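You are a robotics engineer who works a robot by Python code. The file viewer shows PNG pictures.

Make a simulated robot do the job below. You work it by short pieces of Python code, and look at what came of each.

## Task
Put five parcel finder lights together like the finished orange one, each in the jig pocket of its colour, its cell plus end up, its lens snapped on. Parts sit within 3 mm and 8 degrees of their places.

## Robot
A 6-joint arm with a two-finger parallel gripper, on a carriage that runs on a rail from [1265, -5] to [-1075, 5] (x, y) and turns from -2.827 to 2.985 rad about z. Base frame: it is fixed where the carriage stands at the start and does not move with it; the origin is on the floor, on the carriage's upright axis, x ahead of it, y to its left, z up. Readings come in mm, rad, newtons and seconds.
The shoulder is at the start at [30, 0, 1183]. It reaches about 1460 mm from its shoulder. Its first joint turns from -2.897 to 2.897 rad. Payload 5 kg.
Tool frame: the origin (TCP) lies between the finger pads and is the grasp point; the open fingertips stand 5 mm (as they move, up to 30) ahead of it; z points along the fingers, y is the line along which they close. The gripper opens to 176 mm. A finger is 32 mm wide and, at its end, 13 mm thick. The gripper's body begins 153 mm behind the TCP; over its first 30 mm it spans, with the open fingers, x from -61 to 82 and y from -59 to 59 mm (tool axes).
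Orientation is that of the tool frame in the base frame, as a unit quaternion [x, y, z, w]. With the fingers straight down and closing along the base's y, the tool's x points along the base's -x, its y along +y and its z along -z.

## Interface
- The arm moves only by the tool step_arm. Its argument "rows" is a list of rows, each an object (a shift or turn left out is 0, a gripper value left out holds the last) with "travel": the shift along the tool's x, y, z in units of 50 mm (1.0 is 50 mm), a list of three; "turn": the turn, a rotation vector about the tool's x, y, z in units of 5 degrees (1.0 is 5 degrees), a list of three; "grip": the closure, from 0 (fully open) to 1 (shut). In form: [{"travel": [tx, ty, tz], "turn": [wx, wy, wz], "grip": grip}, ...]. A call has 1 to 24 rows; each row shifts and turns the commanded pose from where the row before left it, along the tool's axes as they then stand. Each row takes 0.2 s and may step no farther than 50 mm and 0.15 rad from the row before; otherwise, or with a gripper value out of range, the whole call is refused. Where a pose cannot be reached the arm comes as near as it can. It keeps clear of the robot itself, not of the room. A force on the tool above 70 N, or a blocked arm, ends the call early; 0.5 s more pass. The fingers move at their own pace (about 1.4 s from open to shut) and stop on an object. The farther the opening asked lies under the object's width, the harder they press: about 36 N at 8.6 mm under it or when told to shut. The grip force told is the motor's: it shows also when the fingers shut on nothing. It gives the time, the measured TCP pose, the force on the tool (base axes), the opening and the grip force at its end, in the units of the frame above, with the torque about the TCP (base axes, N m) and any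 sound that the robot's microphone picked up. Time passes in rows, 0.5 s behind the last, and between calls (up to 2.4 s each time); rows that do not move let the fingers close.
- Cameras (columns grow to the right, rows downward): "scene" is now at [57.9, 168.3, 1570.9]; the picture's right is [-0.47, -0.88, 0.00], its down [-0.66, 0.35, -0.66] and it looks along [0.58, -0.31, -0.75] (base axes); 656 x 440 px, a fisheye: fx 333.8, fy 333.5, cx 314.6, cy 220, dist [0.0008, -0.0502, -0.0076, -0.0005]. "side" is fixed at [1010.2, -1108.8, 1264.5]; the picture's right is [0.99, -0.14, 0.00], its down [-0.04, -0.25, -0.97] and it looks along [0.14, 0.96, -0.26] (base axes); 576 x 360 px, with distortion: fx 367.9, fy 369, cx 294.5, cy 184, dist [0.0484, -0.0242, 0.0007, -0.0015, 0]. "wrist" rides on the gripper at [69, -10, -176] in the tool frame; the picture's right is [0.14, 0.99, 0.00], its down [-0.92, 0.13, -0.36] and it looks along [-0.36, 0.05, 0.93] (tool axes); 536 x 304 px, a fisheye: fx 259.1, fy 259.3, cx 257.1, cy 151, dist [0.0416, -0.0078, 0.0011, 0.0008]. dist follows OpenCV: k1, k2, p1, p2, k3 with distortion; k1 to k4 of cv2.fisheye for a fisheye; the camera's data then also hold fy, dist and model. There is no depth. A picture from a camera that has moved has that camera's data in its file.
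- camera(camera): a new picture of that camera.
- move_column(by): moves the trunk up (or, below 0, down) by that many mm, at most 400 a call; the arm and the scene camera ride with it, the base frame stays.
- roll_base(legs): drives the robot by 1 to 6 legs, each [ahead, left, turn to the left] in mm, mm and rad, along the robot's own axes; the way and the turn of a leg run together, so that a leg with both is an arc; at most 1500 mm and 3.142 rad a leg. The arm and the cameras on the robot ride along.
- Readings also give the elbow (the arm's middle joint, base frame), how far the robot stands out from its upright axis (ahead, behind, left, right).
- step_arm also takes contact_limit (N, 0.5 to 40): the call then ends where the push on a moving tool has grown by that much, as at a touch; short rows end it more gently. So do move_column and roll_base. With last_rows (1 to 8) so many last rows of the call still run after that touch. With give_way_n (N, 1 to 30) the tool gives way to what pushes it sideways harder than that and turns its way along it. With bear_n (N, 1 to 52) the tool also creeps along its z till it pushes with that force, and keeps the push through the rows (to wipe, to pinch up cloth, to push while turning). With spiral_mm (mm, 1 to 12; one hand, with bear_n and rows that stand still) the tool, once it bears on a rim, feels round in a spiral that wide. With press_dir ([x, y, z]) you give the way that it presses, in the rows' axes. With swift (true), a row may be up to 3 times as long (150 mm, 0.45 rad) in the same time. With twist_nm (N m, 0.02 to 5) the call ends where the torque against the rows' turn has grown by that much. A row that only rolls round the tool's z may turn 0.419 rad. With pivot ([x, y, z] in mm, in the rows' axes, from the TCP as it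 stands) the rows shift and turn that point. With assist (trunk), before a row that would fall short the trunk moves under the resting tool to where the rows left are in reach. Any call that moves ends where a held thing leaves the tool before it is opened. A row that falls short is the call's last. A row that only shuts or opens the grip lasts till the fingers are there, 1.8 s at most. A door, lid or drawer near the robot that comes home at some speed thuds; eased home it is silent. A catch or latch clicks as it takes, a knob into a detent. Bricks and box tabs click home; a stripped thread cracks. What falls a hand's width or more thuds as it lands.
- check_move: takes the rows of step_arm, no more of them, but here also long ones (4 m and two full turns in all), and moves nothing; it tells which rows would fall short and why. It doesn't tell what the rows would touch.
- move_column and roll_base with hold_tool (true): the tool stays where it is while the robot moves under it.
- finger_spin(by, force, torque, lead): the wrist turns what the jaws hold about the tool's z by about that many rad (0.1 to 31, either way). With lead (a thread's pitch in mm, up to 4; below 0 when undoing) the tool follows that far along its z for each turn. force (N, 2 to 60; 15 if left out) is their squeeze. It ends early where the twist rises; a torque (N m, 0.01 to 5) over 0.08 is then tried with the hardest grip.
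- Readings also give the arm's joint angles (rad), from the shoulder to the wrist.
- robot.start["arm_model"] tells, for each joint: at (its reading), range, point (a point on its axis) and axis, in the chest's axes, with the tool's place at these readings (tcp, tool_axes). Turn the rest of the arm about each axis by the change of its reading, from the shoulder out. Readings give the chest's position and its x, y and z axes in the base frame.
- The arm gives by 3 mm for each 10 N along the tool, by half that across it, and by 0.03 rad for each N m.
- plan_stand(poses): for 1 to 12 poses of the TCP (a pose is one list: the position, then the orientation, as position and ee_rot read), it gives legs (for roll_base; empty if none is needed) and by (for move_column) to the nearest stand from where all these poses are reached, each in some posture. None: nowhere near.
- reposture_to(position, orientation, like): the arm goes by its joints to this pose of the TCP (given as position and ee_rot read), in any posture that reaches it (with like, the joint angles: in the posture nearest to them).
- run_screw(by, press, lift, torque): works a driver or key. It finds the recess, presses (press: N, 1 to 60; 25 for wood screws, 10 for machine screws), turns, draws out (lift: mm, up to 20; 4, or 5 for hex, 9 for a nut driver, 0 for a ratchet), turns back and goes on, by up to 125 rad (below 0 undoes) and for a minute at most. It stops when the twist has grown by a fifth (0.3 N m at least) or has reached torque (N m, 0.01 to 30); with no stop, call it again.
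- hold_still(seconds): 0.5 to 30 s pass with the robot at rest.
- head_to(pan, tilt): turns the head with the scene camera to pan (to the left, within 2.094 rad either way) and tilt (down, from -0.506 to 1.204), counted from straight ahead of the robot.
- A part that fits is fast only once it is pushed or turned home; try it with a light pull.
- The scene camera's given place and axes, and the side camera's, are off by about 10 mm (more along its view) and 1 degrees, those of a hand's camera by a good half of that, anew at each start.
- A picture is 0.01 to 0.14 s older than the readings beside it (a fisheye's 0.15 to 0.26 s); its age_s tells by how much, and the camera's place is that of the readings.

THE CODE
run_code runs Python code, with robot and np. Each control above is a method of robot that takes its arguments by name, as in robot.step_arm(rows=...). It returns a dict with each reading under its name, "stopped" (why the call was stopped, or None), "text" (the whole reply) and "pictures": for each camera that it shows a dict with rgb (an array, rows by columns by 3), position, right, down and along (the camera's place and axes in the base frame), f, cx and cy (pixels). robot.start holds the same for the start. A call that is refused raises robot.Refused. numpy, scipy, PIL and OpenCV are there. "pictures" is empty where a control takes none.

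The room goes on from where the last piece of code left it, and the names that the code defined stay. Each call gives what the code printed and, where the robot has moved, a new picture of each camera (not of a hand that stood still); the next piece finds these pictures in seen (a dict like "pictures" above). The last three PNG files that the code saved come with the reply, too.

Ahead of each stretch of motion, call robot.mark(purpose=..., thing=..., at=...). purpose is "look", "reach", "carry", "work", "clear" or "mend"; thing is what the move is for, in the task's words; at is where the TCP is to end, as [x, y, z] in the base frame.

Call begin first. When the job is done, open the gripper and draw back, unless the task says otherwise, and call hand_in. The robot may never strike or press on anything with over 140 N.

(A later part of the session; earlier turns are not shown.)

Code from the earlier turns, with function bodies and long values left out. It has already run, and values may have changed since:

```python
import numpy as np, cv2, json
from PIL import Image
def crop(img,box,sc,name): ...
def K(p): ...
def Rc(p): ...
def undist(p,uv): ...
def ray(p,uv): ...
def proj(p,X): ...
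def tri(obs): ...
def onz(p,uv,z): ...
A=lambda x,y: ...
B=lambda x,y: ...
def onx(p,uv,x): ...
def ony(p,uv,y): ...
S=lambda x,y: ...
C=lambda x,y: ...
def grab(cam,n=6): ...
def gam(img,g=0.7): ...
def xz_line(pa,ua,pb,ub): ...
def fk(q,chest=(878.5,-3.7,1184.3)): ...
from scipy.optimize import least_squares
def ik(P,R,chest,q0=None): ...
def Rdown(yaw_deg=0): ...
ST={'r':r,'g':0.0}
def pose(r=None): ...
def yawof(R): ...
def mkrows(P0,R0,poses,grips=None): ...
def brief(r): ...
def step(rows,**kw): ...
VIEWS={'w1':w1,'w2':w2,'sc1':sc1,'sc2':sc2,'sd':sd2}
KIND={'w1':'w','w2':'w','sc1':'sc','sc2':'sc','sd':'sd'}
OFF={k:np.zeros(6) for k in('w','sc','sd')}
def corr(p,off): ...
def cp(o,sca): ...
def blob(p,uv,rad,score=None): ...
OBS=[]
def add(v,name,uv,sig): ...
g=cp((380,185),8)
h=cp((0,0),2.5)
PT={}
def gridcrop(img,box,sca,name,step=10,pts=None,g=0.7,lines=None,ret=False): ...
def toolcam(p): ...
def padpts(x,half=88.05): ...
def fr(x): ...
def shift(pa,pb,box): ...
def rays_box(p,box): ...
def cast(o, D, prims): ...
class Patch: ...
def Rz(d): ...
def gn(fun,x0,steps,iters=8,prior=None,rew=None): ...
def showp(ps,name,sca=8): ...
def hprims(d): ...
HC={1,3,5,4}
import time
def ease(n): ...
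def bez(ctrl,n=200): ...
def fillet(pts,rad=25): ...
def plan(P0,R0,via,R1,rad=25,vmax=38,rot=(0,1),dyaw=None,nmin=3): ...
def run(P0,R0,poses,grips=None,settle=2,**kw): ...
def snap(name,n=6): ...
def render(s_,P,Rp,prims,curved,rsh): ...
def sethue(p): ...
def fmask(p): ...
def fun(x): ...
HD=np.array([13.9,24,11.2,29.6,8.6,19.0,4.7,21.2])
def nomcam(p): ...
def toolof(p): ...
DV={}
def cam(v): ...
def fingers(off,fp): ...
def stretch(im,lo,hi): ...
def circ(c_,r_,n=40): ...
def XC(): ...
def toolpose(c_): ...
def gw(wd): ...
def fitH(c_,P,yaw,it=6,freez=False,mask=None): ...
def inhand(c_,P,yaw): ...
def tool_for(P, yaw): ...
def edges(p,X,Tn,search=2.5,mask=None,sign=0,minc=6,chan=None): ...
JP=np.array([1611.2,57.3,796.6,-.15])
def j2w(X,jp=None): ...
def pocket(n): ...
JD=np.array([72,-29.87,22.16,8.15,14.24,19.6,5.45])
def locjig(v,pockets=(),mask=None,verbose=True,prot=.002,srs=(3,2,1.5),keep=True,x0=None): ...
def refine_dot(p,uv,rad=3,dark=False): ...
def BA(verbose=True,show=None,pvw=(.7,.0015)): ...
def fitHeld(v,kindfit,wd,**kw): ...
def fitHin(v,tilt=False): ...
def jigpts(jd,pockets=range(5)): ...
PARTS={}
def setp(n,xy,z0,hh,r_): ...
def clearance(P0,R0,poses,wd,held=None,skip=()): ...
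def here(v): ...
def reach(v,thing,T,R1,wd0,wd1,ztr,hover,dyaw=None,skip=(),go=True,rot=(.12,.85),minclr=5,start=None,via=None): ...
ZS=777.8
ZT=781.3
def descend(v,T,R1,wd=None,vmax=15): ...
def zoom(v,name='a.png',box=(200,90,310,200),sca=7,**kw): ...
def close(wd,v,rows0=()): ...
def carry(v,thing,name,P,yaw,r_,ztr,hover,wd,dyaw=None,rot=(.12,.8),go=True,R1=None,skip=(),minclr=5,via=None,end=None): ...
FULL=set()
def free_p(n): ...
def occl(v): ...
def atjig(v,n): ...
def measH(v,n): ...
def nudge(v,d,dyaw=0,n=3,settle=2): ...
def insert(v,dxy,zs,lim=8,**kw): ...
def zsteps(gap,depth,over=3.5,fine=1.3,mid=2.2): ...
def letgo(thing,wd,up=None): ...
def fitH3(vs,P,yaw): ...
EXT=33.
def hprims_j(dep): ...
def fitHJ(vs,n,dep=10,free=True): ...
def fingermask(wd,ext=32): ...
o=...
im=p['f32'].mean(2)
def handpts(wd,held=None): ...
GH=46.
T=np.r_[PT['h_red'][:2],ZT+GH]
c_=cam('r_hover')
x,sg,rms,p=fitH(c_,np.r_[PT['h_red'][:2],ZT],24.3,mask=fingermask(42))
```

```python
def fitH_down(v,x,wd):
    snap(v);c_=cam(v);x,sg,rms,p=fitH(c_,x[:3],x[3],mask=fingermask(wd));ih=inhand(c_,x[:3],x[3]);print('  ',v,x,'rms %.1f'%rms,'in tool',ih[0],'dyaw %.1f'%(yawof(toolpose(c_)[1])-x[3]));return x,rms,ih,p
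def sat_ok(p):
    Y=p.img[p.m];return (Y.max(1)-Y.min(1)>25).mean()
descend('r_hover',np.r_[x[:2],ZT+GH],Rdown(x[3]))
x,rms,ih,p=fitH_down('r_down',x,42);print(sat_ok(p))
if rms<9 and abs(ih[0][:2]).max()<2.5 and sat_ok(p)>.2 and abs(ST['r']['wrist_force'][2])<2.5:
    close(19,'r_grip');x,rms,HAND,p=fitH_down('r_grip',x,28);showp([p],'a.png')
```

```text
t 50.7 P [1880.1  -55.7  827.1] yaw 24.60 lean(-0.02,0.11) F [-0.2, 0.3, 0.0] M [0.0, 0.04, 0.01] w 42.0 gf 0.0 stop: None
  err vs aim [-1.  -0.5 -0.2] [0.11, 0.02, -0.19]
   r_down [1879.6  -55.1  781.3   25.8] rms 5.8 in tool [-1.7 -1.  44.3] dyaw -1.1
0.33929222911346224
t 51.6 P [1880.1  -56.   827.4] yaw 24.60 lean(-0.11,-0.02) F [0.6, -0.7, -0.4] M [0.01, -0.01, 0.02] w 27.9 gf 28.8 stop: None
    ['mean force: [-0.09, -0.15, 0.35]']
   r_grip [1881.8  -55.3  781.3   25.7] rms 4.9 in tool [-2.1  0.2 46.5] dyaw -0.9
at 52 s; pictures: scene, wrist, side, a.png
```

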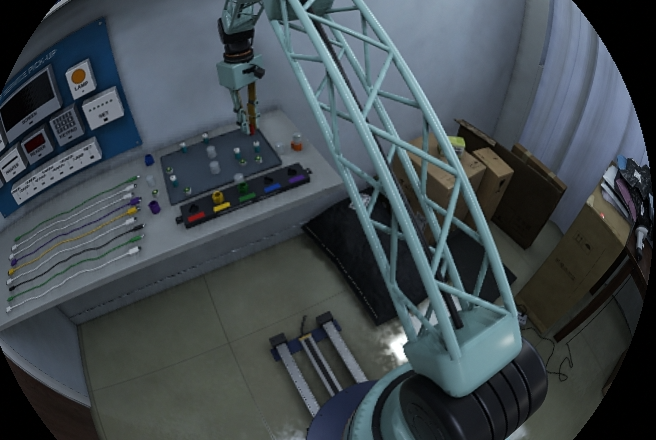

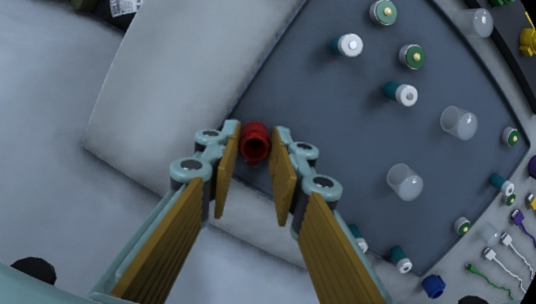

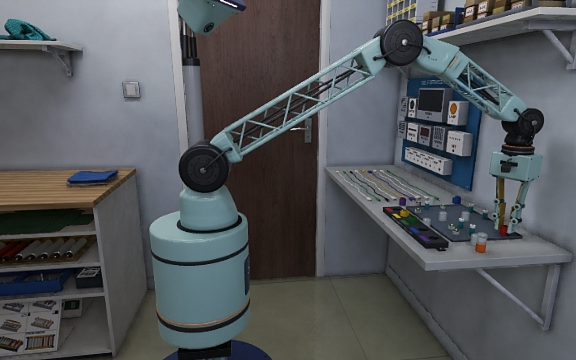

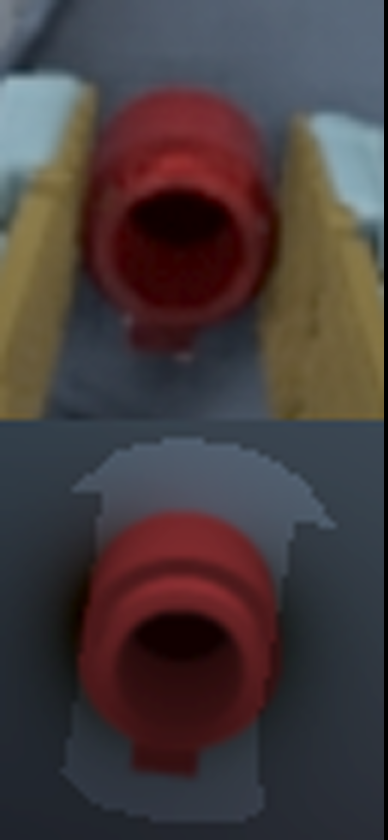

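```python
def cprims(d):
    R_,H,Hb,rn,hn=d;return [('cyl',1,2,R_,0,H-Hb),('cyl',3,4,R_,H-Hb,H),('cyl',5,5,rn,H,H+hn)]
CC={1,3}
def lprims(d):
    R_,H,Rp,hp,rd,hd=d;return [('cyl',1,2,R_,0,H),('cyl',3,3,Rp,H,H+hp),('cyl',4,4,rd,H+hp,H+hp+hd*.55),('cyl',4,4,rd*.65,H+hp+hd*.55,H+hp+hd)]
LC={1}
def fitdims(items,primf,curv,d0,rad,hh,it=7,freez=False):
    ps=[Patch(cam(v),np.r_[PT[n][:2],z],rad,hh,fingermask(VIEWS[v].get('gw',176)) if KIND[v]=='w' else None) for v,n,z in items];k=len(d0)
    x=np.r_[d0,np.concatenate([PT[n][:2] for v,n,z in items])];stp=.25
    for i_ in range(it):
        H=np.zeros((len(x),len(x)));g_=np.zeros(len(x));rs=[]
        for j,(p,(v,n,z)) in enumerate(zip(ps,items)):
            ix=list(range(k))+[k+2*j,k+2*j+1];f_=lambda y:p.render(np.r_[y[k:],z],np.eye(3),primf(y[:k]),curv,y[0]);y=x[ix];r0=f_(y)
            if i_>0:p.reweight();r0=f_(y)
            J=np.stack([(f_(y+stp*e_)-f_(y-stp*e_))/2 for e_ in np.eye(k+2)],1);H[np.ix_(ix,ix)]+=J.T@J;g_[ix]+=J.T@r0;rs.append(np.sqrt((f_(y)**2).mean()))
        x=x-np.clip(np.linalg.solve(H+np.eye(len(x))*20,g_),-4,4)*stp
    print(x[:k].round(2).tolist(),np.round(rs,1),[(x[k+2*j:k+2*j+2]-PT[n][:2]).round(1).tolist() for j,(v,n,z) in enumerate(items)]);return x[:k],ps
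CD,ps=fitdims([('g_down2','cell1',ZT),('g_down2','cell2',ZT),('y_hover','cell1',ZT),('g_hover','cell3',ZT),('g_pk','cell2',ZT),('r_hover','cell2',ZT)],cprims,CC,[7.8,33,9,2.7,1.3],11,36);showp(ps,'a.png')
LD,ps=fitdims([('g_down2','led2',ZT),('y_hover','led1',ZT),('g_pk','led3',ZT),('r_hover','led2',ZT),('g_hover','led4',ZT),('y_pk','led1',ZT)],lprims,LC,[10.3,10,9,1,3,3],13.5,15);showp(ps,'b.png')
```

```text
[8.38, 32.71, 8.53, 2.89, 2.13] [3.4 3.4 4.5 5.5 2.4 4.1] [[-0.2, -0.0], [0.0, -0.2], [-0.2, -0.1], [1.4, 0.6], [0.7, -0.4], [1.5, 1.5]]
[10.97, 10.2, 9.86, 2.35, 3.15, 3.23] [ 3.8  6.7  3.8  5.  10.9  3.2] [[0.6, -0.1], [0.4, 0.3], [-0.6, -0.7], [1.9, 1.8], [-0.2, -1.6], [0.4, 0.6]]
at 52 s; pictures: none, as the robot has not moved
```

```python
showp(ps[:4],'b2.png')
o=[]
for v,sca in(('y_pk',14),('g_pk',14),('y_grip',12),('sd',22)):
    c_=cam(v);u=proj(c_,np.r_[PT['orange'][:2],ZS+28])[0];r_=300/sca*1.2
    o.append(gridcrop(VIEWS[v]['rgb'],(u[0]-r_*.7,u[1]-r_,u[0]+r_*.7,u[1]+r_),sca,None,ret=True,g=.8)[:710,:500])
Image.fromarray(np.hstack(o)).save('c2.png')
```

```text
at 52 s; pictures: b2.png, c2.png
```

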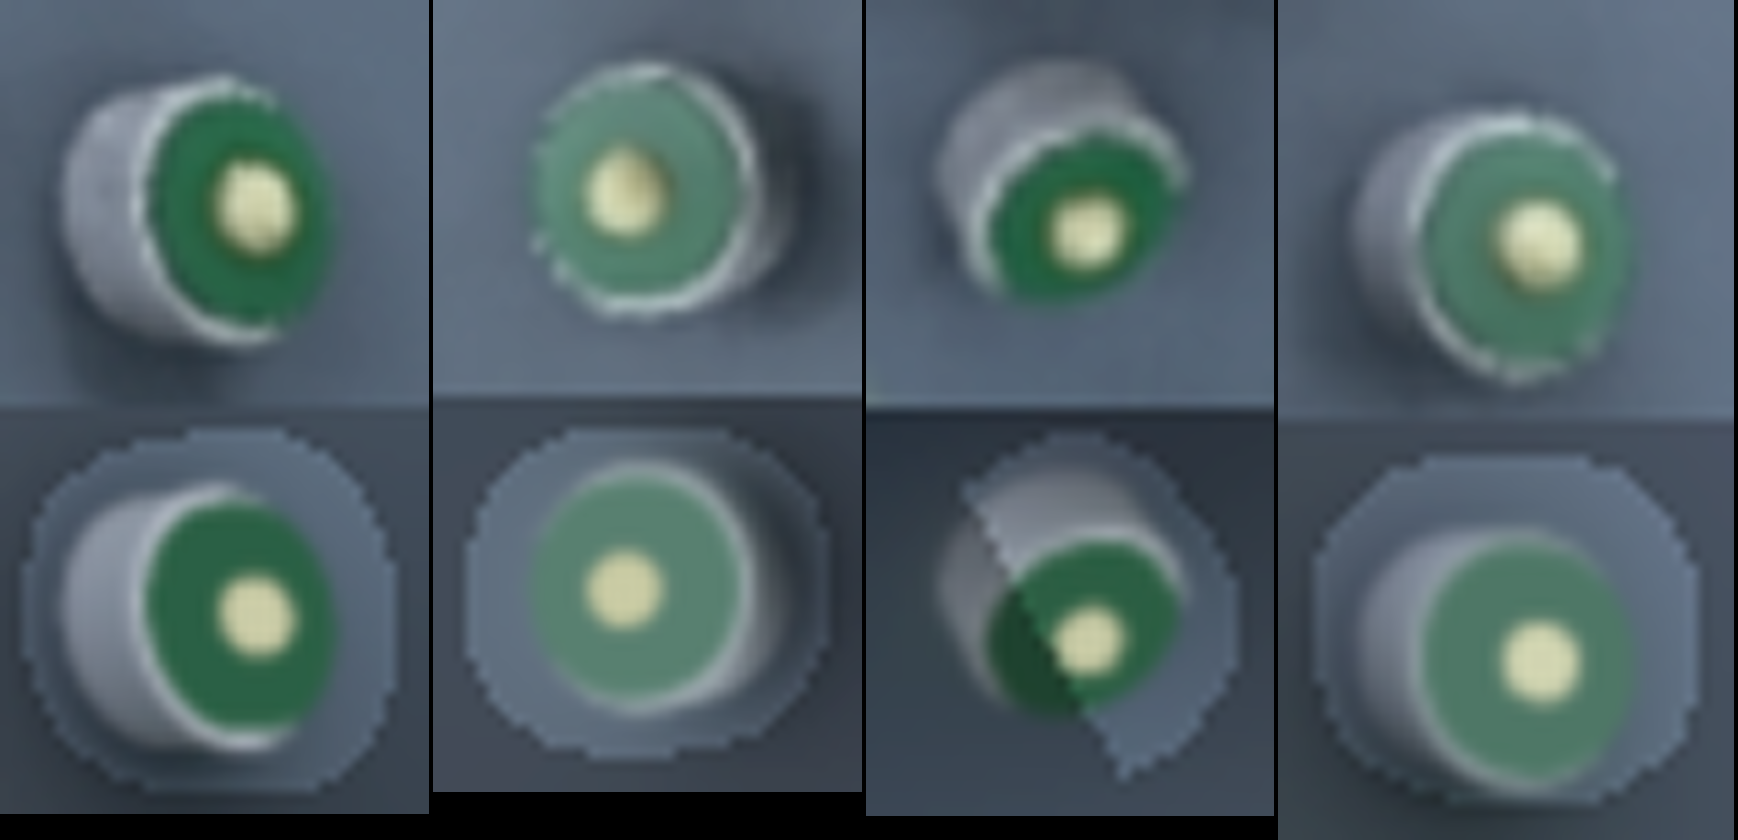

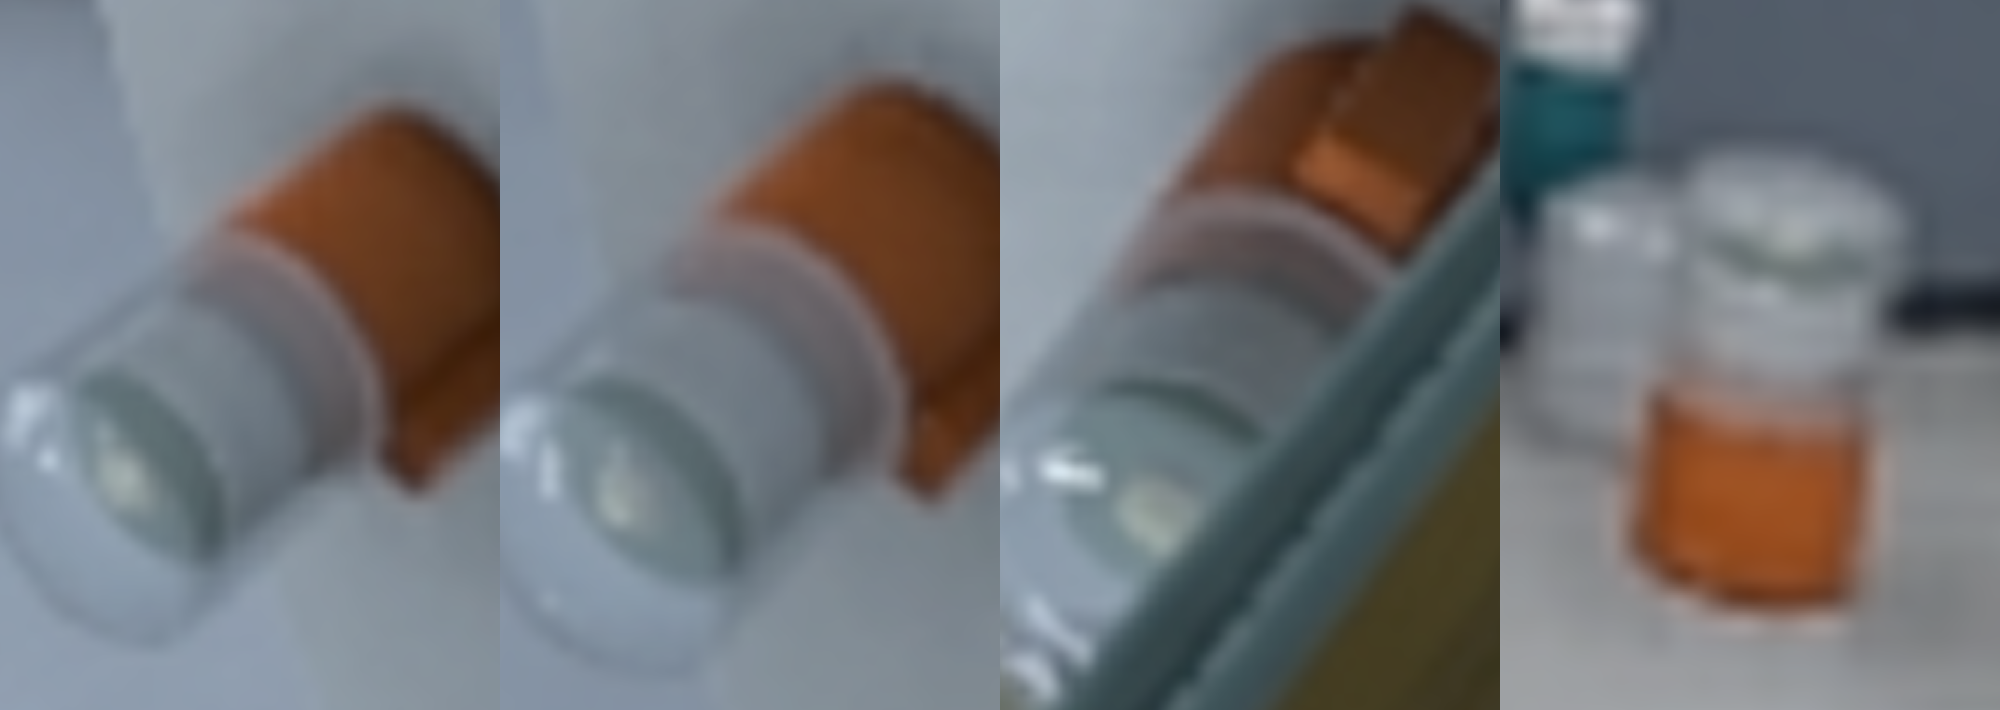

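```python
MOD={'cell':(lambda:cprims(CD),CC,8.4,11,36,33.),'led':(lambda:lprims(LD),LC,11,13.5,15,12.5)}
def kindof(n): return 'cell' if n.startswith('cell') else 'led'
def fitround(v,n,P=None,it=5,mask=None,minvis=.6,c_=None):
    pf,cv_,r0,rad,hh,href=MOD[kindof(n)];c_=cam(v) if c_ is None else c_
    P=np.r_[PARTS[n]['xy'],PARTS[n]['z0']] if P is None else P
    uv=proj(c_,[P,P+[0,0,hh]])
    if (uv<[6,6]).any() or (uv>[529,297]).any() or np.hypot(*(uv[1]-[257,151]))>262: return None
    if mask is None: mask=fingermask(VIEWS[v].get('gw',176))
    p0=Patch(c_,P,rad,hh);p=Patch(c_,P,rad,hh,mask)
    if p.m.sum()<minvis*p0.m.sum(): return None
    pr=pf();x,sg,rms=gn(lambda y:p.render(np.r_[y,P[2]],np.eye(3),pr,cv_,r0),P[:2],[.35,.35],it,rew=p.reweight)
    return np.r_[x,P[2]],proj(c_,np.r_[x,P[2]+href])[0],rms,p
def marks(v,skip=()):
    out={}
    for n in PARTS:
        if n.startswith(('cell','led')) and n not in skip:
            o=fitround(v,n)
            if o is not None and o[2]<9 and np.linalg.norm(o[0][:2]-PARTS[n]['xy'])<5: out[n]=o
    return out
t0=time.time()
for v in('w3','g_hover','g_down2','g_pk','y_hover','y_pk','y_rel','r_hover','r_grip'):
    m_=marks(v);print(v,[(n,(o[0][:2]-PARTS[n]['xy']).round(1).tolist(),round(o[2],1)) for n,o in m_.items()])
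    for n,o in m_.items(): add(v,'M'+n,o[1],.2 if v!='w3' else .3);PT['M'+n]=np.r_[PARTS[n]['xy'],PARTS[n]['z0']+MOD[kindof(n)][5]]
print(time.time()-t0)
for v in('y_pk','y_rel'): locjig(v,(0,1,4),mask=occl(v),prot=.001)
OBS[:]=[o for o in OBS if not(KIND[o[0]]=='w' and o[1][:3] in('cel','led') and o[0] not in('w1','w3'))]
c_=cam('r_hover');x,sg,rms,p=fitH(c_,np.r_[1881,-55.2,ZT],24.8,mask=fingermask(42));add('r_hover','h_red',proj(c_,x[:3]+[0,0,29.6])[0],.2)
for v,y0 in(('r_hover',160),('r_grip',160)):
    c_=cam(v);x,sg,rms,p=fitH(c_,np.r_[PT['h_blue'][:2],ZS],y0,it=8);print(x,rms);add(v,'h_blue',proj(c_,x[:3]+[0,0,29.6])[0],.4)
for v in('y_pk','y_rel'):
    c_=cam(v);x,sg,rms,p2=fitH(c_,np.r_[PT['h_purple'][:2],ZS],55,it=8);print(x,rms);add(v,'h_purple',proj(c_,x[:3]+[0,0,29.6])[0],.3)
showp([p,p2],'a.png')
BA(show=('M','h_'),pvw=(1.0,.0012))
```

```text
w3 [('cell1', [-0.1, 0.5], np.float64(3.7)), ('led1', [-0.2, -0.4], np.float64(5.0)), ('cell2', [0.2, -0.1], np.float64(3.6)), ('led2', [0.3, 0.5], np.float64(3.7)), ('cell3', [1.1, 1.1], np.float64(5.7)), ('led3', [-0.9, -1.0], np.float64(3.4)), ('cell4', [1.2, 1.1], np.float64(6.3)), ('cell5', [0.5, -0.0], np.float64(4.4)), ('led5', [-0.5, -1.6], np.float64(4.2))]
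g_hover [('cell3', [1.2, 0.6], np.float64(5.5)), ('cell4', [1.1, 0.5], np.float64(5.2))]
g_down2 [('cell1', [-0.7, 0.3], np.float64(3.4)), ('led1', [-0.6, -0.9], np.float64(4.9)), ('cell2', [-0.5, -0.2], np.float64(3.5)), ('led2', [-0.2, -0.0], np.float64(3.9)), ('cell3', [0.8, 1.0], np.float64(6.2))]
g_pk [('led3', [-0.8, -1.0], np.float64(3.7)), ('led5', [-1.3, -1.9], np.float64(4.2))]
y_hover [('cell1', [-0.8, 0.2], np.float64(4.6)), ('led1', [-0.4, -0.6], np.float64(6.6)), ('led2', [0.0, 0.5], np.float64(6.9))]
y_pk [('led1', [-0.4, -0.3], np.float64(3.4))]
y_rel [('led1', [-0.5, -0.4], np.float64(3.7))]
r_hover [('cell1', [0.6, 1.8], np.float64(4.5)), ('led1', [0.8, 0.8], np.float64(7.0)), ('cell2', [0.9, 1.4], np.float64(4.2)), ('led2', [1.1, 1.8], np.float64(5.1)), ('led3', [0.5, 0.7], np.float64(7.8)), ('cell4', [3.1, 2.9], np.float64(4.2)), ('cell5', [1.6, 2.0], np.float64(6.3)), ('led5', [2.1, -0.7], np.float64(8.9))]
r_grip [('cell1', [1.1, 0.9], np.float64(4.7)), ('led1', [1.2, -0.4], np.float64(7.8)), ('cell2', [1.5, 0.5], np.float64(3.8)), ('led2', [1.6, 0.9], np.float64(5.8)), ('led3', [0.8, -0.4], np.float64(8.1)), ('cell4', [3.5, 2.4], np.float64(4.7)), ('cell5', [1.7, 1.0], np.float64(6.7))]
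6.119427680969238
y_pk n 262 262 rms 0.11 dv [-2.6 -0.9  0.1] [-0.01, 0.0, -0.01]
y_rel n 258 258 rms 0.11 dv [-1.7 -0.6 -0.3] [-0.01, -0.03, -0.04]
[1928.   298.9  777.8  164.7] 5.00077142888841
[1928.2  298.2  777.8  165. ] 5.327575462900907
[1684.2  307.2  777.8   55. ] 5.499653498891238
[1684.3  307.   777.8   55. ] 5.935419886535622
w [ 1.8 -1.2  0.1] [-0.14, 0.14, -0.41] +- [0.2 0.4 0.8] [0.06, 0.05, 0.07]
sc [-9.1 -1.6 16.8] [-1.42, -1.58, 0.07] +- [3.2 3.2 2.8] [0.18, 0.19, 0.12]
sd [ 1.3 -1.3 -5.7] [0.06, 0.11, 0.4] +- [3.7 3.9 4.1] [0.16, 0.15, 0.19]
fingers [ 15.2  15.    5.  -36.5 -43.2 -86.6  25. ] 0.97 jig [1610.57, 57.98, 795.45, -0.22] pitch 72.01 +- 0.15
g_down rms 0.04 [0.3 0.1 0.6] [-0.0, 0.0, -0.02] []
g_down2 rms 0.29 [0.7 0.2 0.6] [0.01, -0.02, 0.06] []
g_hover rms 0.12 [-1.2  0.8 -0.4] [0.02, 0.01, -0.01] []
g_pk rms 0.48 [ 0.6  0.8 -0.1] [-0.02, 0.05, 0.01] [('orange', [0.7, -1.0])]
r_grip rms 0.05 [-1.2 -0.  -0.5] [0.02, 0.0, 0.03] []
r_hover rms 0.05 [-0.7 -0.9 -0.3] [0.02, 0.01, -0.03] []
sc1 rms 0.29 [-0.4 -0.2 -0. ] [-0.01, 0.03, 0.01] [('lens1', [0.9, -1.1])]
sc2 rms 0.35 [0.5 0.3 0. ] [0.01, -0.03, -0.01] [('jigA', [0.4, 1.4])]
sd rms 0.25 [ 0. -0.  0.] [0.0, 0.0, 0.0] []
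w1 rms 0.27 [-3.2 -0.4  0.8] [-0.05, 0.08, -0.03] []
w3 rms 0.34 [-0.2 -0.8  0.7] [-0.07, -0.01, -0.01] [('lens4', [0.8, 1.5])]
y_grip rms 0.00 [2.1 0.5 0.2] [0.0, 0.02, 0.01] []
y_hover rms 0.21 [ 0.9  1.5 -0.5] [-0.0, -0.02, 0.01] []
y_pk rms 0.08 [-0.4 -1.6 -0.5] [0.01, -0.01, 0.01] []
y_rel rms 0.02 [-0.3 -0.7 -0. ] [-0.0, -0.03, -0.03] []
Mcell1 [1772.4  -40.9  814.3] [0.4 0.4 1.1]
Mcell2 [1772.7   23.3  814. ] [0.4 0.5 1.1]
Mcell3 [1912.8   94.   813.3] [0.9 1.  1.4]
Mcell4 [1908.1  173.8  813.8] [0.8 1.4 1.5]
Mcell5 [1754.1  232.1  814. ] [0.6 1.3 1.3]
Mled1 [1724.   -26.7  793. ] [0.4 0.4 1. ]
Mled2 [1736.1   19.3  793.1] [0.4 0.5 1.1]
Mled3 [1702.   203.5  792.9] [0.5 0.7 1.1]
Mled5 [1752.3  299.3  788.1] [0.7 1.  1.2]
h_blue [1927.2  296.9  807.5] [1.1 1.9 1.5]
h_green [1884.4 -131.3  806. ] [0.7 0.5 1.4]
h_green2 [1809.5 -176.5  806.9] [0.5 0.5 1.4]
h_purple [1684.5  307.9  807.4] [1.  1.3 1.5]
h_red [1880.4  -56.1  810.6] [0.5 0.4 1.1]
h_yellow [1829.7 -104.6  807.1] [0.5 0.4 1.1]
at 52 s; pictures: a.png
```

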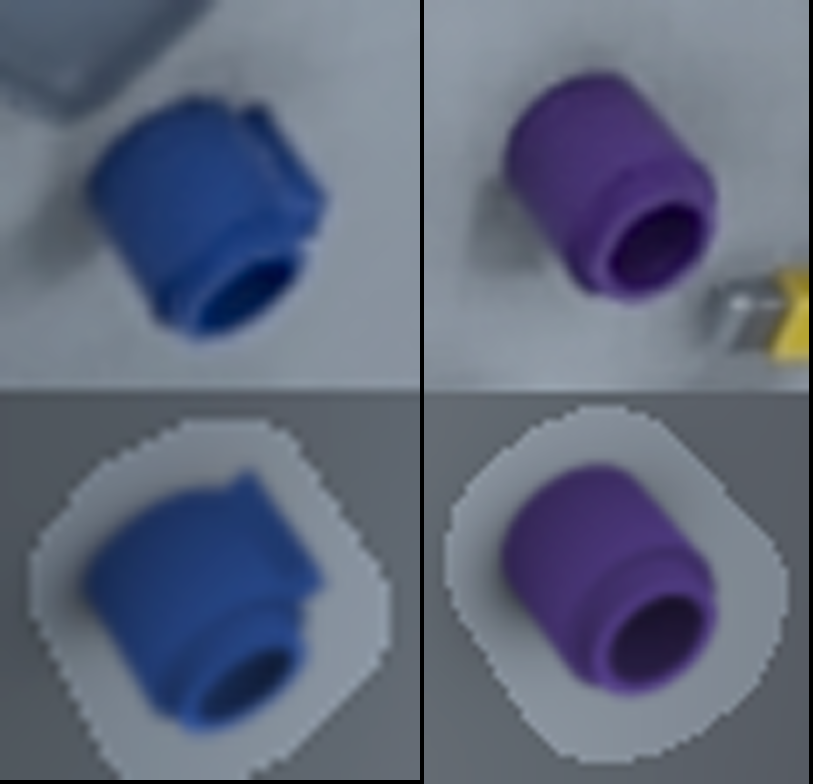

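```python
ZS=777.4;ZT=781.0;ZP=JP[2]-10
for n in list(PARTS):
    if 'M'+n in PT: PARTS[n]['xy']=PT['M'+n][:2].copy()
    elif n in PT: PARTS[n]['xy']=PT[n][:2].copy()
    elif n.startswith('j_'): PARTS[n]['xy']=pocket(n[2:])[:2]
    if not n.startswith('j_'):
        z=ZT if PARTS[n]['z0']>780 else ZS;PARTS[n]['top']+=z-PARTS[n]['z0'];PARTS[n]['z0']=z
def locpts(v,skip=(),extra=()):
    DV.pop(v,None);m_=marks(v,skip);ns=[n for n in m_ if 'M'+n in PT];p=VIEWS[v]
    X=np.array([PT['M'+n] for n in ns]+[e_[0] for e_ in extra]).reshape(-1,3);U=np.array([m_[n][1] for n in ns]+[e_[1] for e_ in extra]).reshape(-1,2)
    Pr,Rr_=p['tcp']
    def fr(x):
        c_=corr(p,OFF['w']+x);out=[x[:3]/1.0,x[3:]/.001,(toolpose(c_)[0]-Pr)/1.3]
        if len(X): out.append(((proj(c_,X)-U)/.3).ravel())
        return np.concatenate(out)
    o=least_squares(fr,np.zeros(6),loss='soft_l1',x_scale='jac');DV[v]=o.x
    print('  loc',v,ns,'res',(o.fun[9:]*.3).round(1).tolist(),'tool',here(v)[0]);return m_
locpts('r_down');locpts('r_grip')
for v,wd in(('r_down',42),('r_grip',28)):
    c_=cam(v);x,sg,rms,p=fitH(c_,np.r_[1880.4,-56,ZT],25.5,mask=fingermask(wd));HAND=inhand(c_,x[:3],x[3]);print(x,HAND[0],yawof(toolpose(c_)[1])-x[3])
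carry('r_grip',"red housing to the red jig pocket",'h_red',pocket('red'),JP[3],19,890,10,28,end=10)
e,ey,en,eyn=measH('r_pk','red');zoom('r_pk',g=.5)
```

```text
loc r_down ['cell1', 'led1', 'cell2', 'led2', 'led3', 'cell4', 'cell5'] res [-0.1, -0.1, 0.1, -0.0, -0.0, 0.0, 0.0, -0.1, -0.1, 0.2, 0.0, 0.2, -0.0, 0.0] tool [1879.   -56.   827.2]
  loc r_grip ['cell1', 'led1', 'cell2', 'led2', 'led3', 'cell4', 'cell5'] res [-0.0, -0.1, 0.1, 0.1, 0.0, -0.1, 0.0, -0.1, -0.0, 0.1, -0.0, -0.1, -0.0, 0.1] tool [1878.7  -56.4  827.3]
[1880.2  -55.8  781.    24.3] [-1.1 -0.5 46.2] 0.388583400879714
[1880.6  -55.6  781.    26.3] [-2.1 -0.  46.3] -1.5123911329344253
  clearance [('wall', np.float64(26.1)), ('cell2', np.float64(27.7)), ('j_yellow', np.float64(30.3)), ('lens3', np.float64(30.7))]
  rows 15
t 55.3 P [1611.5  200.2  851.7] yaw -1.72 lean(0.00,0.00) F [-0.1, 0.1, 0.2] M [-0.01, -0.02, 0.02] w 27.9 gf 28.6 stop: None
    ['mean force: [0.32, -0.12, -0.53]']
  err vs aim [ 2.4 -1.9 -0. ] [0.01, -0.04, 0.01]
r_pk n 244 244 rms 0.12 dv [-0.3  0.5  0.1] [-0.0, 0.02, -0.04]
in-hand change [-0.35, -0.04, -1.06] rms 6.1
  part-pocket [1.54, -1.12, 9.52] yaw -1.1 | by grasp [1.89, -1.08, 9.52] yaw 0.0 tilt [-0.1  0.1]
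at 55 s; pictures: scene, wrist, side, a.png
```

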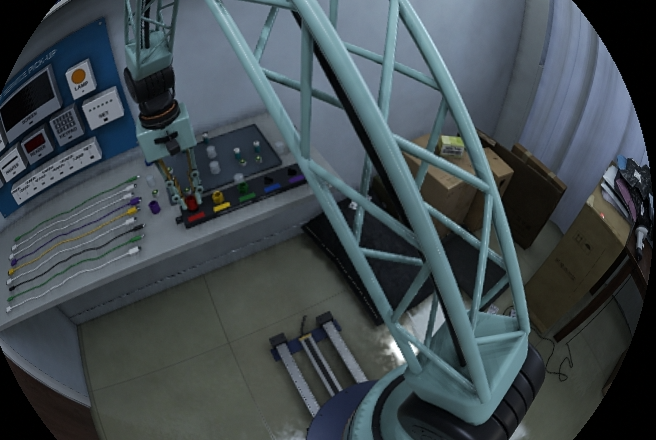

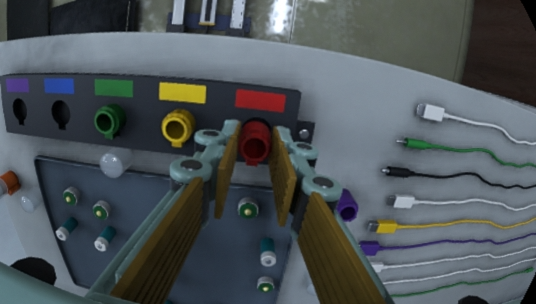

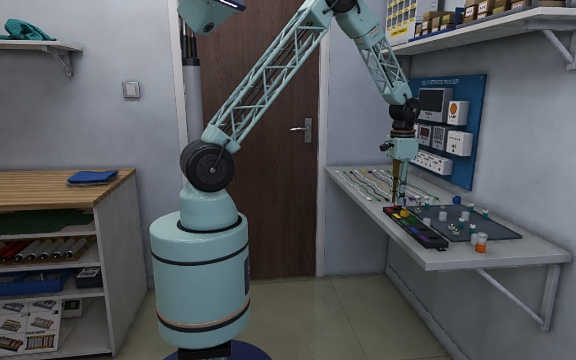

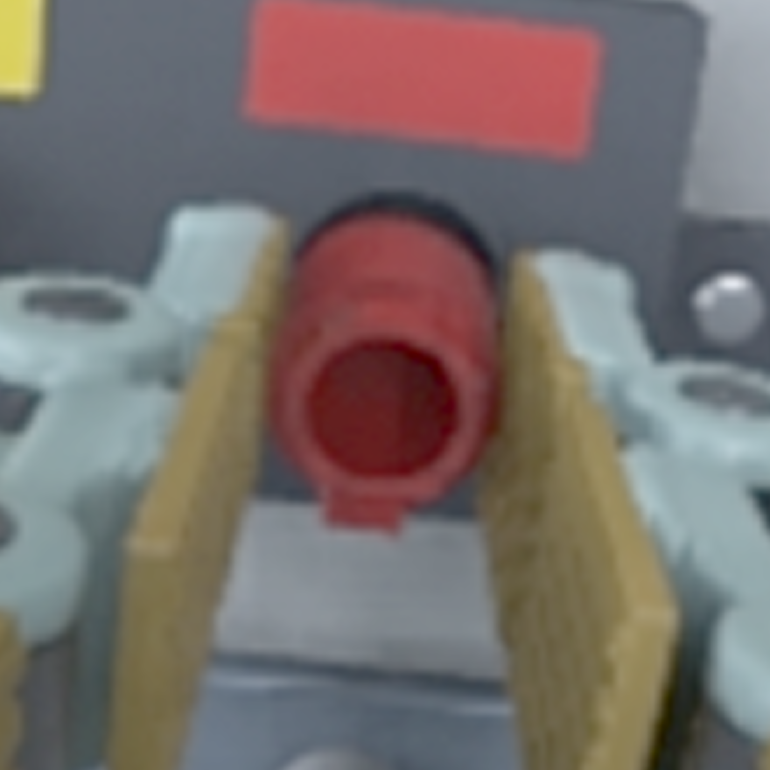

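```python
def seatH(tag,n,e,ey,en,eyn):
    m=(e+en)/2;v=tag+'_pk'
    nudge(v,[-m[0],-m[1],2.5-m[2]],-(ey+eyn)/2)
    v=tag+'_pk2';e,ey,en,eyn=measH(v,n);m=(e+en)/2
    if np.linalg.norm(m[:2])>.7:
        nudge(v,[-m[0],-m[1],min(0,1.5-m[2])],0,n=2);v=tag+'_pk3';e,ey,en,eyn=measH(v,n);m=(e+en)/2
        if np.linalg.norm(m[:2])>.7: return None
    insert(v,(-m[0]-.1,-m[1]),zsteps(m[2],10,over=5),lim=7)
    o=measH(tag+'_in',n);zoom(tag+'_in',g=.5);return o
o=seatH('r','red',e,ey,en,eyn)
```

```text
t 56.4 P [1609.1  202.9  846. ] yaw -1.26 lean(0.00,0.00) F [-1.0, 0.9, -0.4] M [0.02, 0.01, -0.03] w 27.9 gf 28.7 stop: None
    ['mean force: [0.14, 0.02, -0.11]']
r_pk2 n 237 237 rms 0.11 dv [ 0.3 -0.4 -0.1] [-0.0, -0.01, -0.07]
in-hand change [0.12, -0.13, -1.37] rms 6.4
  part-pocket [0.0, 0.65, 3.7] yaw -0.8 | by grasp [-0.11, 0.77, 3.7] yaw 0.5 tilt [-0.1  0. ]
t 57.3 P [1609.6  202.7  843.3] yaw -1.26 lean(0.00,0.00) F [0.1, -0.1, 0.3] M [0.02, -0.03, 0.0] w 27.9 gf 28.5 stop: None
    ['mean force: [-0.16, -0.45, 0.07]']
r_pk3 n 236 236 rms 0.11 dv [-0.5  2.1 -0. ] [-0.01, -0.06, -0.01]
in-hand change [-0.05, -0.09, -1.41] rms 5.8
  part-pocket [-0.25, 0.59, 1.74] yaw -0.9 | by grasp [-0.21, 0.69, 1.74] yaw 0.5 tilt [-0.  0.]
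t 60.0 P [1610.1  202.   830.4] yaw -1.26 lean(0.11,-0.00) F [0.0, -0.3, 0.5] M [-0.01, -0.03, 0.0] w 27.9 gf 28.8 stop: stopped in row 11: the force on the tool changed by as much as was asked; the commanded pose now lies on the row's line, as far along as the tool got
    ["stopped in row 11: the force on the tool changed by as much as was asked; the commanded pose now lies on the row's line, as far along as the tool got"]
r_in n 217 217 rms 0.11 dv [0.6 0.6 0.1] [-0.0, -0.01, -0.04]
in-hand change [0.17, 0.03, -1.74] rms 4.9
  part-pocket [0.51, 0.17, -10.53] yaw -1.2 | by grasp [0.34, 0.13, -10.53] yaw 0.6 tilt [-0.1 -0.1]
at 60 s; pictures: scene, wrist, side, a.png
```

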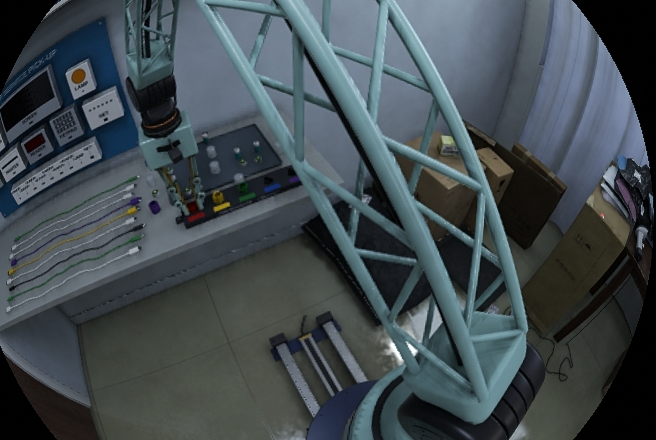

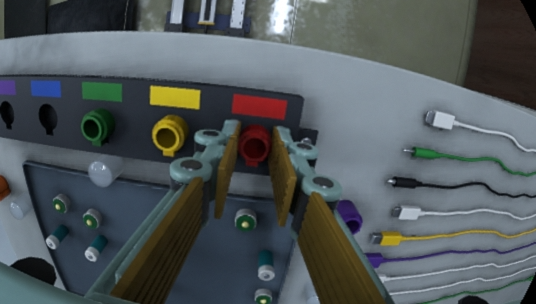

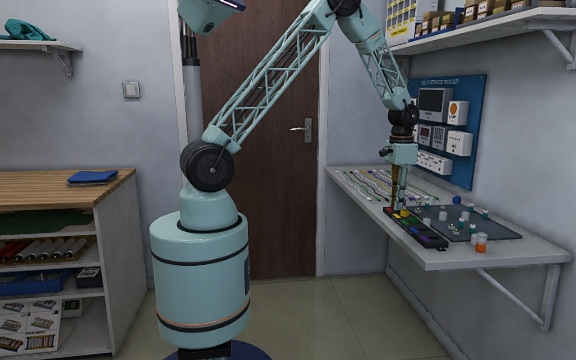

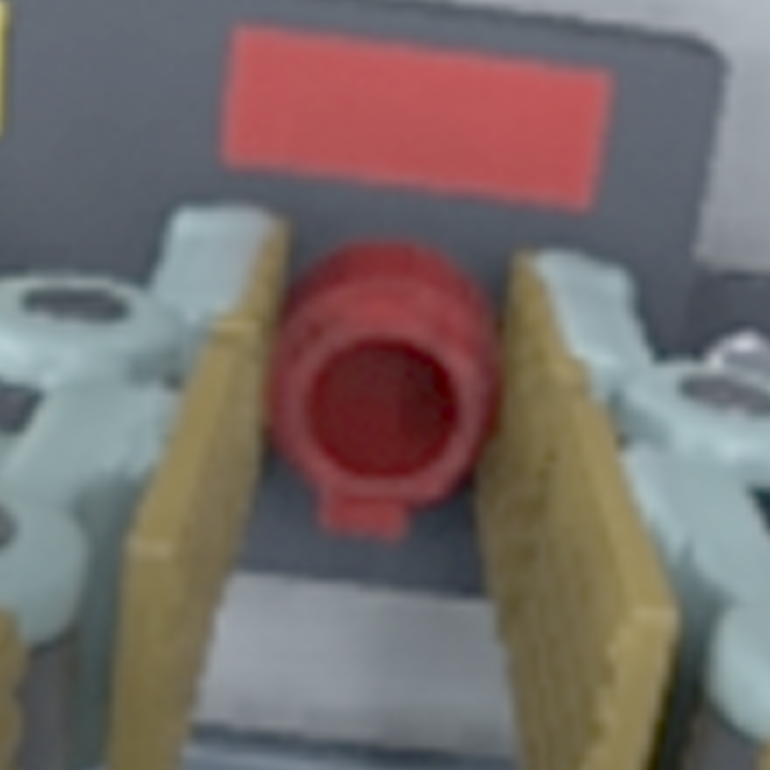

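```python
P=np.r_[PT['h_purple'][:2],ZS]
ps=[sethue(Patch(cam(v),P,21,31,fingermask(VIEWS[v].get('gw',176)) if KIND[v]=='w' else None)) for v in('w3','sc2','sc1','g_pk','y_pk','r_hover','sd')]
ys=np.arange(0,130,10);E=np.array([[(p.render(P,Rz(y),hprims(HD),HC,HD[0])**2).mean() for y in ys] for p in ps]);print(ys);print(E-E.min(1)[:,None]);yp=ys[np.argmin((E/E.min(1)[:,None]).sum(0))];print(yp)
letgo("red housing",42);setp('j_red',pocket('red'),ZP,30,15);FULL.add('red')
c_=atjig('r_rel','red');x,sg,rms,ps=fitHJ(['r_rel'],'red',free=False);print(x,rms)
```

```text
[  0  10  20  30  40  50  60  70  80  90 100 110 120]
[[ 31.7  36.9  33.4  21.    5.8   0.    6.4   6.9   6.9   6.9   7.    8.7  12.2]
 [ 16.6  16.6  16.6  16.4   9.5   0.    3.1  12.1  20.4  25.7  27.4  29.9  28.1]
 [  7.1   6.8   6.8   5.5   0.8   0.    7.4  16.9  25.1  26.3  25.2  26.6  26.4]
 [ 39.2  29.   11.7   1.2   0.1   0.    0.    0.    0.    0.7   6.9  24.   38.5]
 [ 30.8  15.8   3.5   1.    0.    0.    0.    0.4   1.7   6.8  23.   37.3  47. ]
 [ 58.3  38.6  27.3  23.5  10.7   0.   27.3  90.1 141.5 144.1 144.1 144.1 144.1]
 [  7.3   4.2   0.    6.    3.7   3.7   3.7   3.7   3.7   3.7   6.    6.3  10.4]]
50
t 60.7 P [1609.1  201.8  831.5] yaw -1.26 lean(0.11,-0.00) F [0.2, -0.4, -1.1] M [-0.01, -0.02, 0.04] w 42.1 gf 0.1 stop: None
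    ['mean force: [0.19, -0.06, 0.1]']
r_rel n 216 216 rms 0.11 dv [-1.9  0.3 -0.3] [-0.01, -0.02, 0.0]
[-0.2  0.4 -0.8] 4.302596800895853
at 61 s; pictures: scene, wrist, side
```

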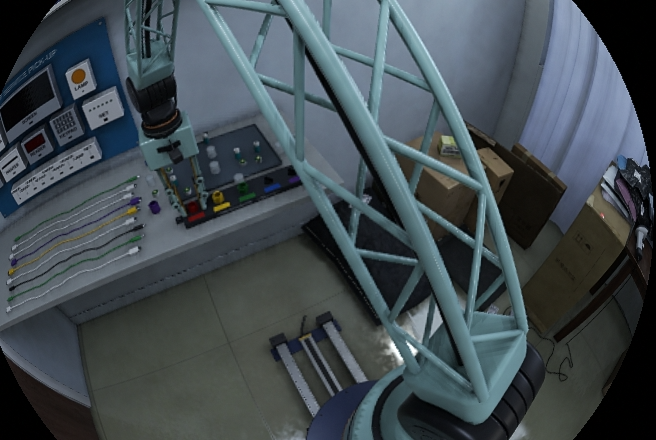

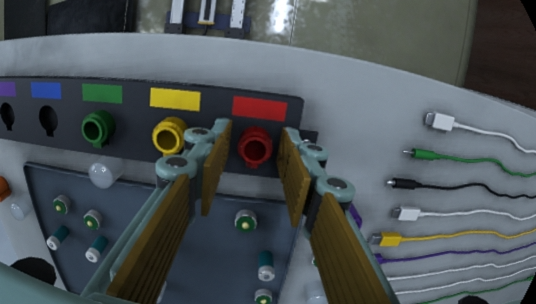

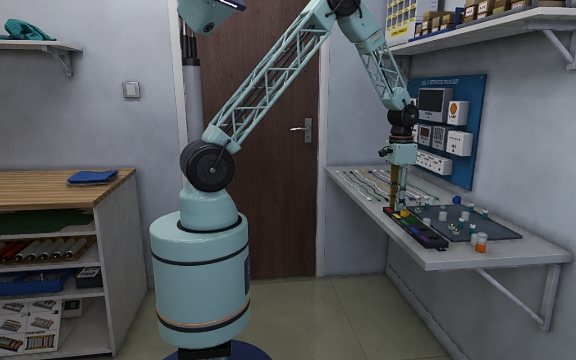

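```python
c_=cam('r_rel');print([onz(c_,u,ZS+5) for u in[(388,183),(393,213),(373,240),(402,153)]])
reach('r_rel',"purple housing",np.r_[PT['h_purple'][:2],ZS+GH],Rdown(50),42,42,878,36)
snap('p_hover');locpts('p_hover');c_=cam('p_hover');x,sg,rms,p=fitH(c_,np.r_[PT['h_purple'][:2],ZS],50,mask=fingermask(42));print(x,rms,here('p_hover')[0]);showp([p],'b.png')
def footprint(c_,T,R,wd):
    out=[]
    for sy in(-1,1):
        q=np.array([[-16,sy*wd/2,EXT],[16,sy*wd/2,EXT],[16,sy*(wd/2+13),EXT],[-16,sy*(wd/2+13),EXT],[-16,sy*wd/2,EXT]]);out.append(proj(c_,T+q@R.T))
    return out
gridcrop(VIEWS['p_hover']['rgb'],(100,0,436,304),3.5,'a.png',lines=footprint(c_,np.r_[x[:2],ZS+GH],Rdown(x[3]),42))
```

```text
[array([1643. ,  349. ,  782.4]), array([1680.6,  370.7,  782.4]), array([1721. ,  359.1,  782.4]), array([1607.7,  353.9,  782.4])]
  clearance [('j_red', np.float64(5.6)), ('j_yellow', np.float64(14.3)), ('h_purple', np.float64(19.1)), ('led5', np.float64(40.6))]
  rows 11
t 63.6 P [1686.8  311.4  857.8] yaw 50.05 lean(-0.10,-0.05) F [-0.2, 0.3, 0.0] M [0.01, 0.0, 0.0] w 42.1 gf 0.0 stop: None
    ['mean force: [0.56, 0.31, -0.27]']
  err vs aim [ 2.3  3.5 -1.6] [-0.05, 0.1, 0.05]
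  loc p_hover ['led3', 'cell4', 'cell5'] res [-0.0, -0.1, 0.1, 0.0, -0.1, -0.0] tool [1685.8  309.1  858.7]
[1684.7  308.6  777.4   44.6] 4.680750591272865 [1685.8  309.1  858.7]
at 64 s; pictures: scene, wrist, side, b.png, a.png
```

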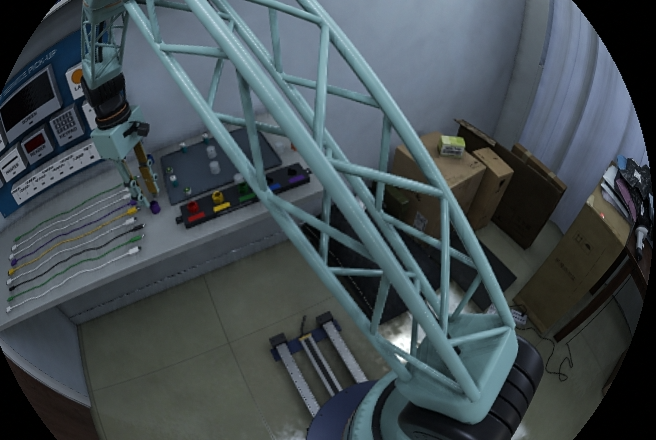

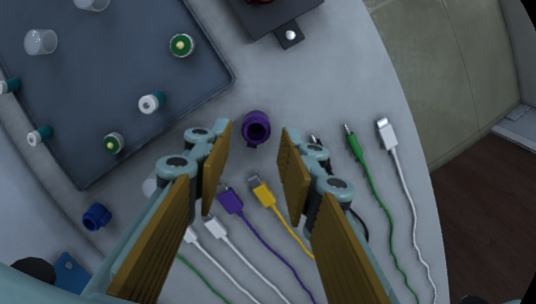

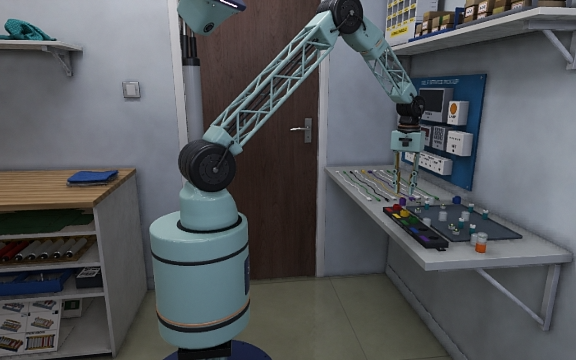

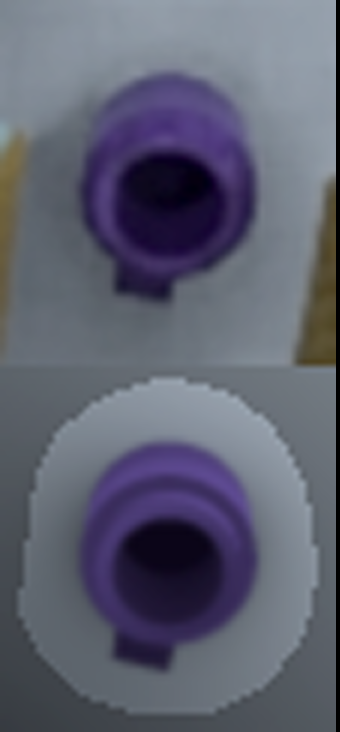

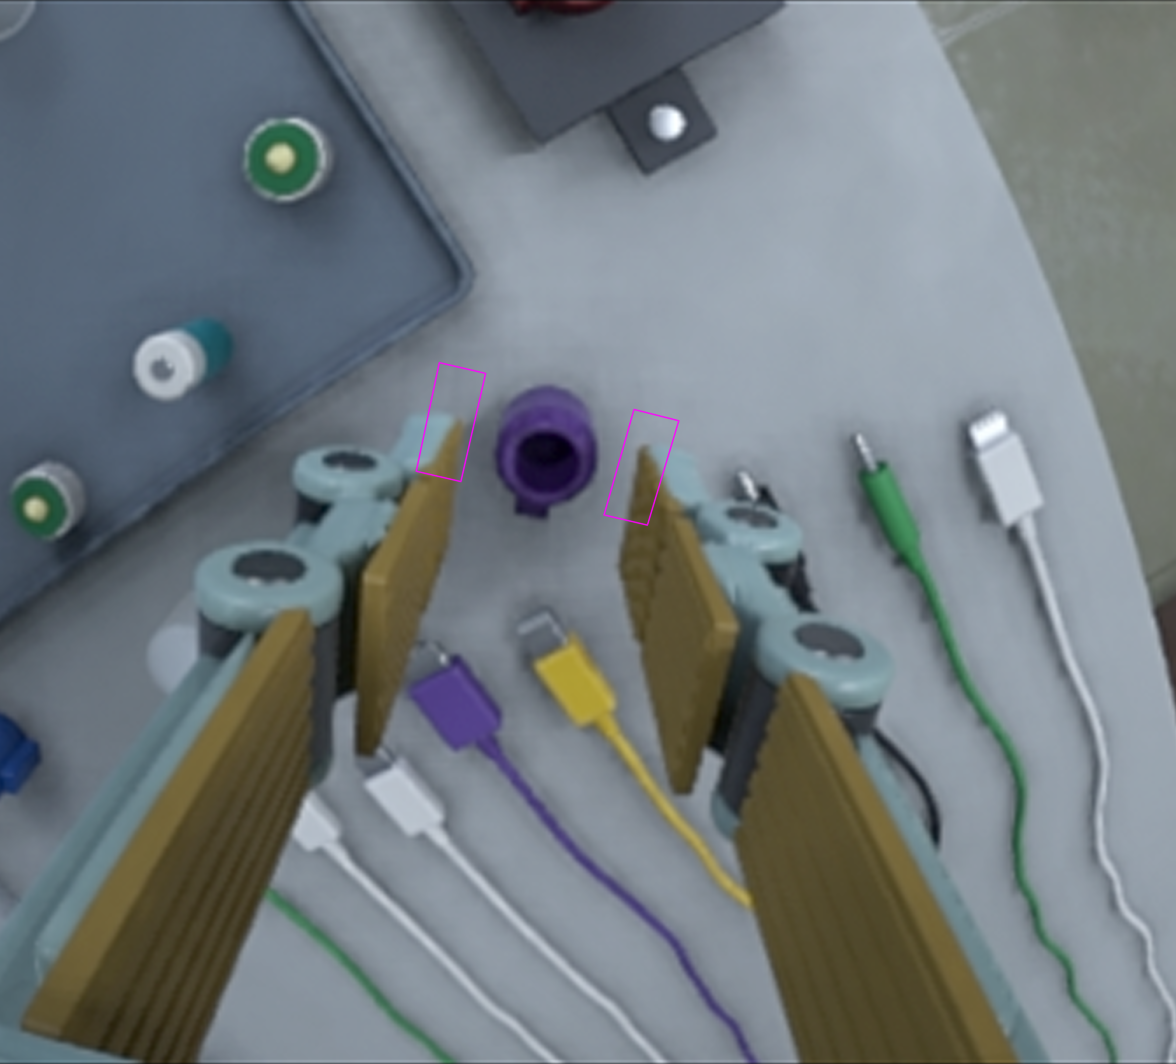

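```python
def fitH_down(v,x,wd,new=True):
    if new: snap(v)
    locpts(v);c_=cam(v);x,sg,rms,p=fitH(c_,x[:3],x[3],mask=fingermask(wd));ih=inhand(c_,x[:3],x[3]);print('  ',v,x,'rms %.1f'%rms,'in tool',ih[0],'dyaw %.1f'%(yawof(toolpose(c_)[1])-x[3]));return x,rms,ih,p
descend('p_hover',np.r_[x[:2],ZS+GH],Rdown(x[3]))
x,rms,ih,p=fitH_down('p_down',x,42);print(sat_ok(p))
if rms<9 and abs(ih[0][:2]).max()<2.5 and sat_ok(p)>.2 and abs(ST['r']['wrist_force'][2])<2.5:
    close(19,'p_grip');x,rms,HAND,p=fitH_down('p_grip',x,28,False);showp([p],'a.png')
```

```text
t 64.9 P [1682.9  308.1  821.8] yaw 44.41 lean(-0.11,-0.04) F [0.0, 0.8, -0.7] M [-0.01, 0.0, 0.02] w 42.1 gf 0.1 stop: None
  err vs aim [-1.8 -0.5 -1.6] [-0.04, 0.11, -0.18]
  loc p_down ['cell4', 'cell5'] res [-0.1, 0.2, -0.1, -0.2] tool [1683.2  306.7  823.6]
   p_down [1683.5  308.9  777.4   45.7] rms 5.6 in tool [-1.9  1.3 46.2] dyaw -1.2
0.23687109805361733
t 65.9 P [1682.9  308.   822. ] yaw 44.41 lean(-0.11,-0.04) F [-0.2, -0.1, 0.4] M [0.0, -0.02, 0.01] w 28.2 gf 28.6 stop: None
    ['mean force: [-0.07, -0.22, -0.07]']
  loc p_grip ['led3', 'cell4', 'cell5'] res [0.0, -0.0, 0.1, 0.1, -0.2, -0.1] tool [1683.5  307.3  822.5]
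   p_grip [1684.6  308.9  777.4   43.6] rms 4.9 in tool [-2.1  0.3 45.1] dyaw 0.9
at 66 s; pictures: scene, wrist, side, a.png
```

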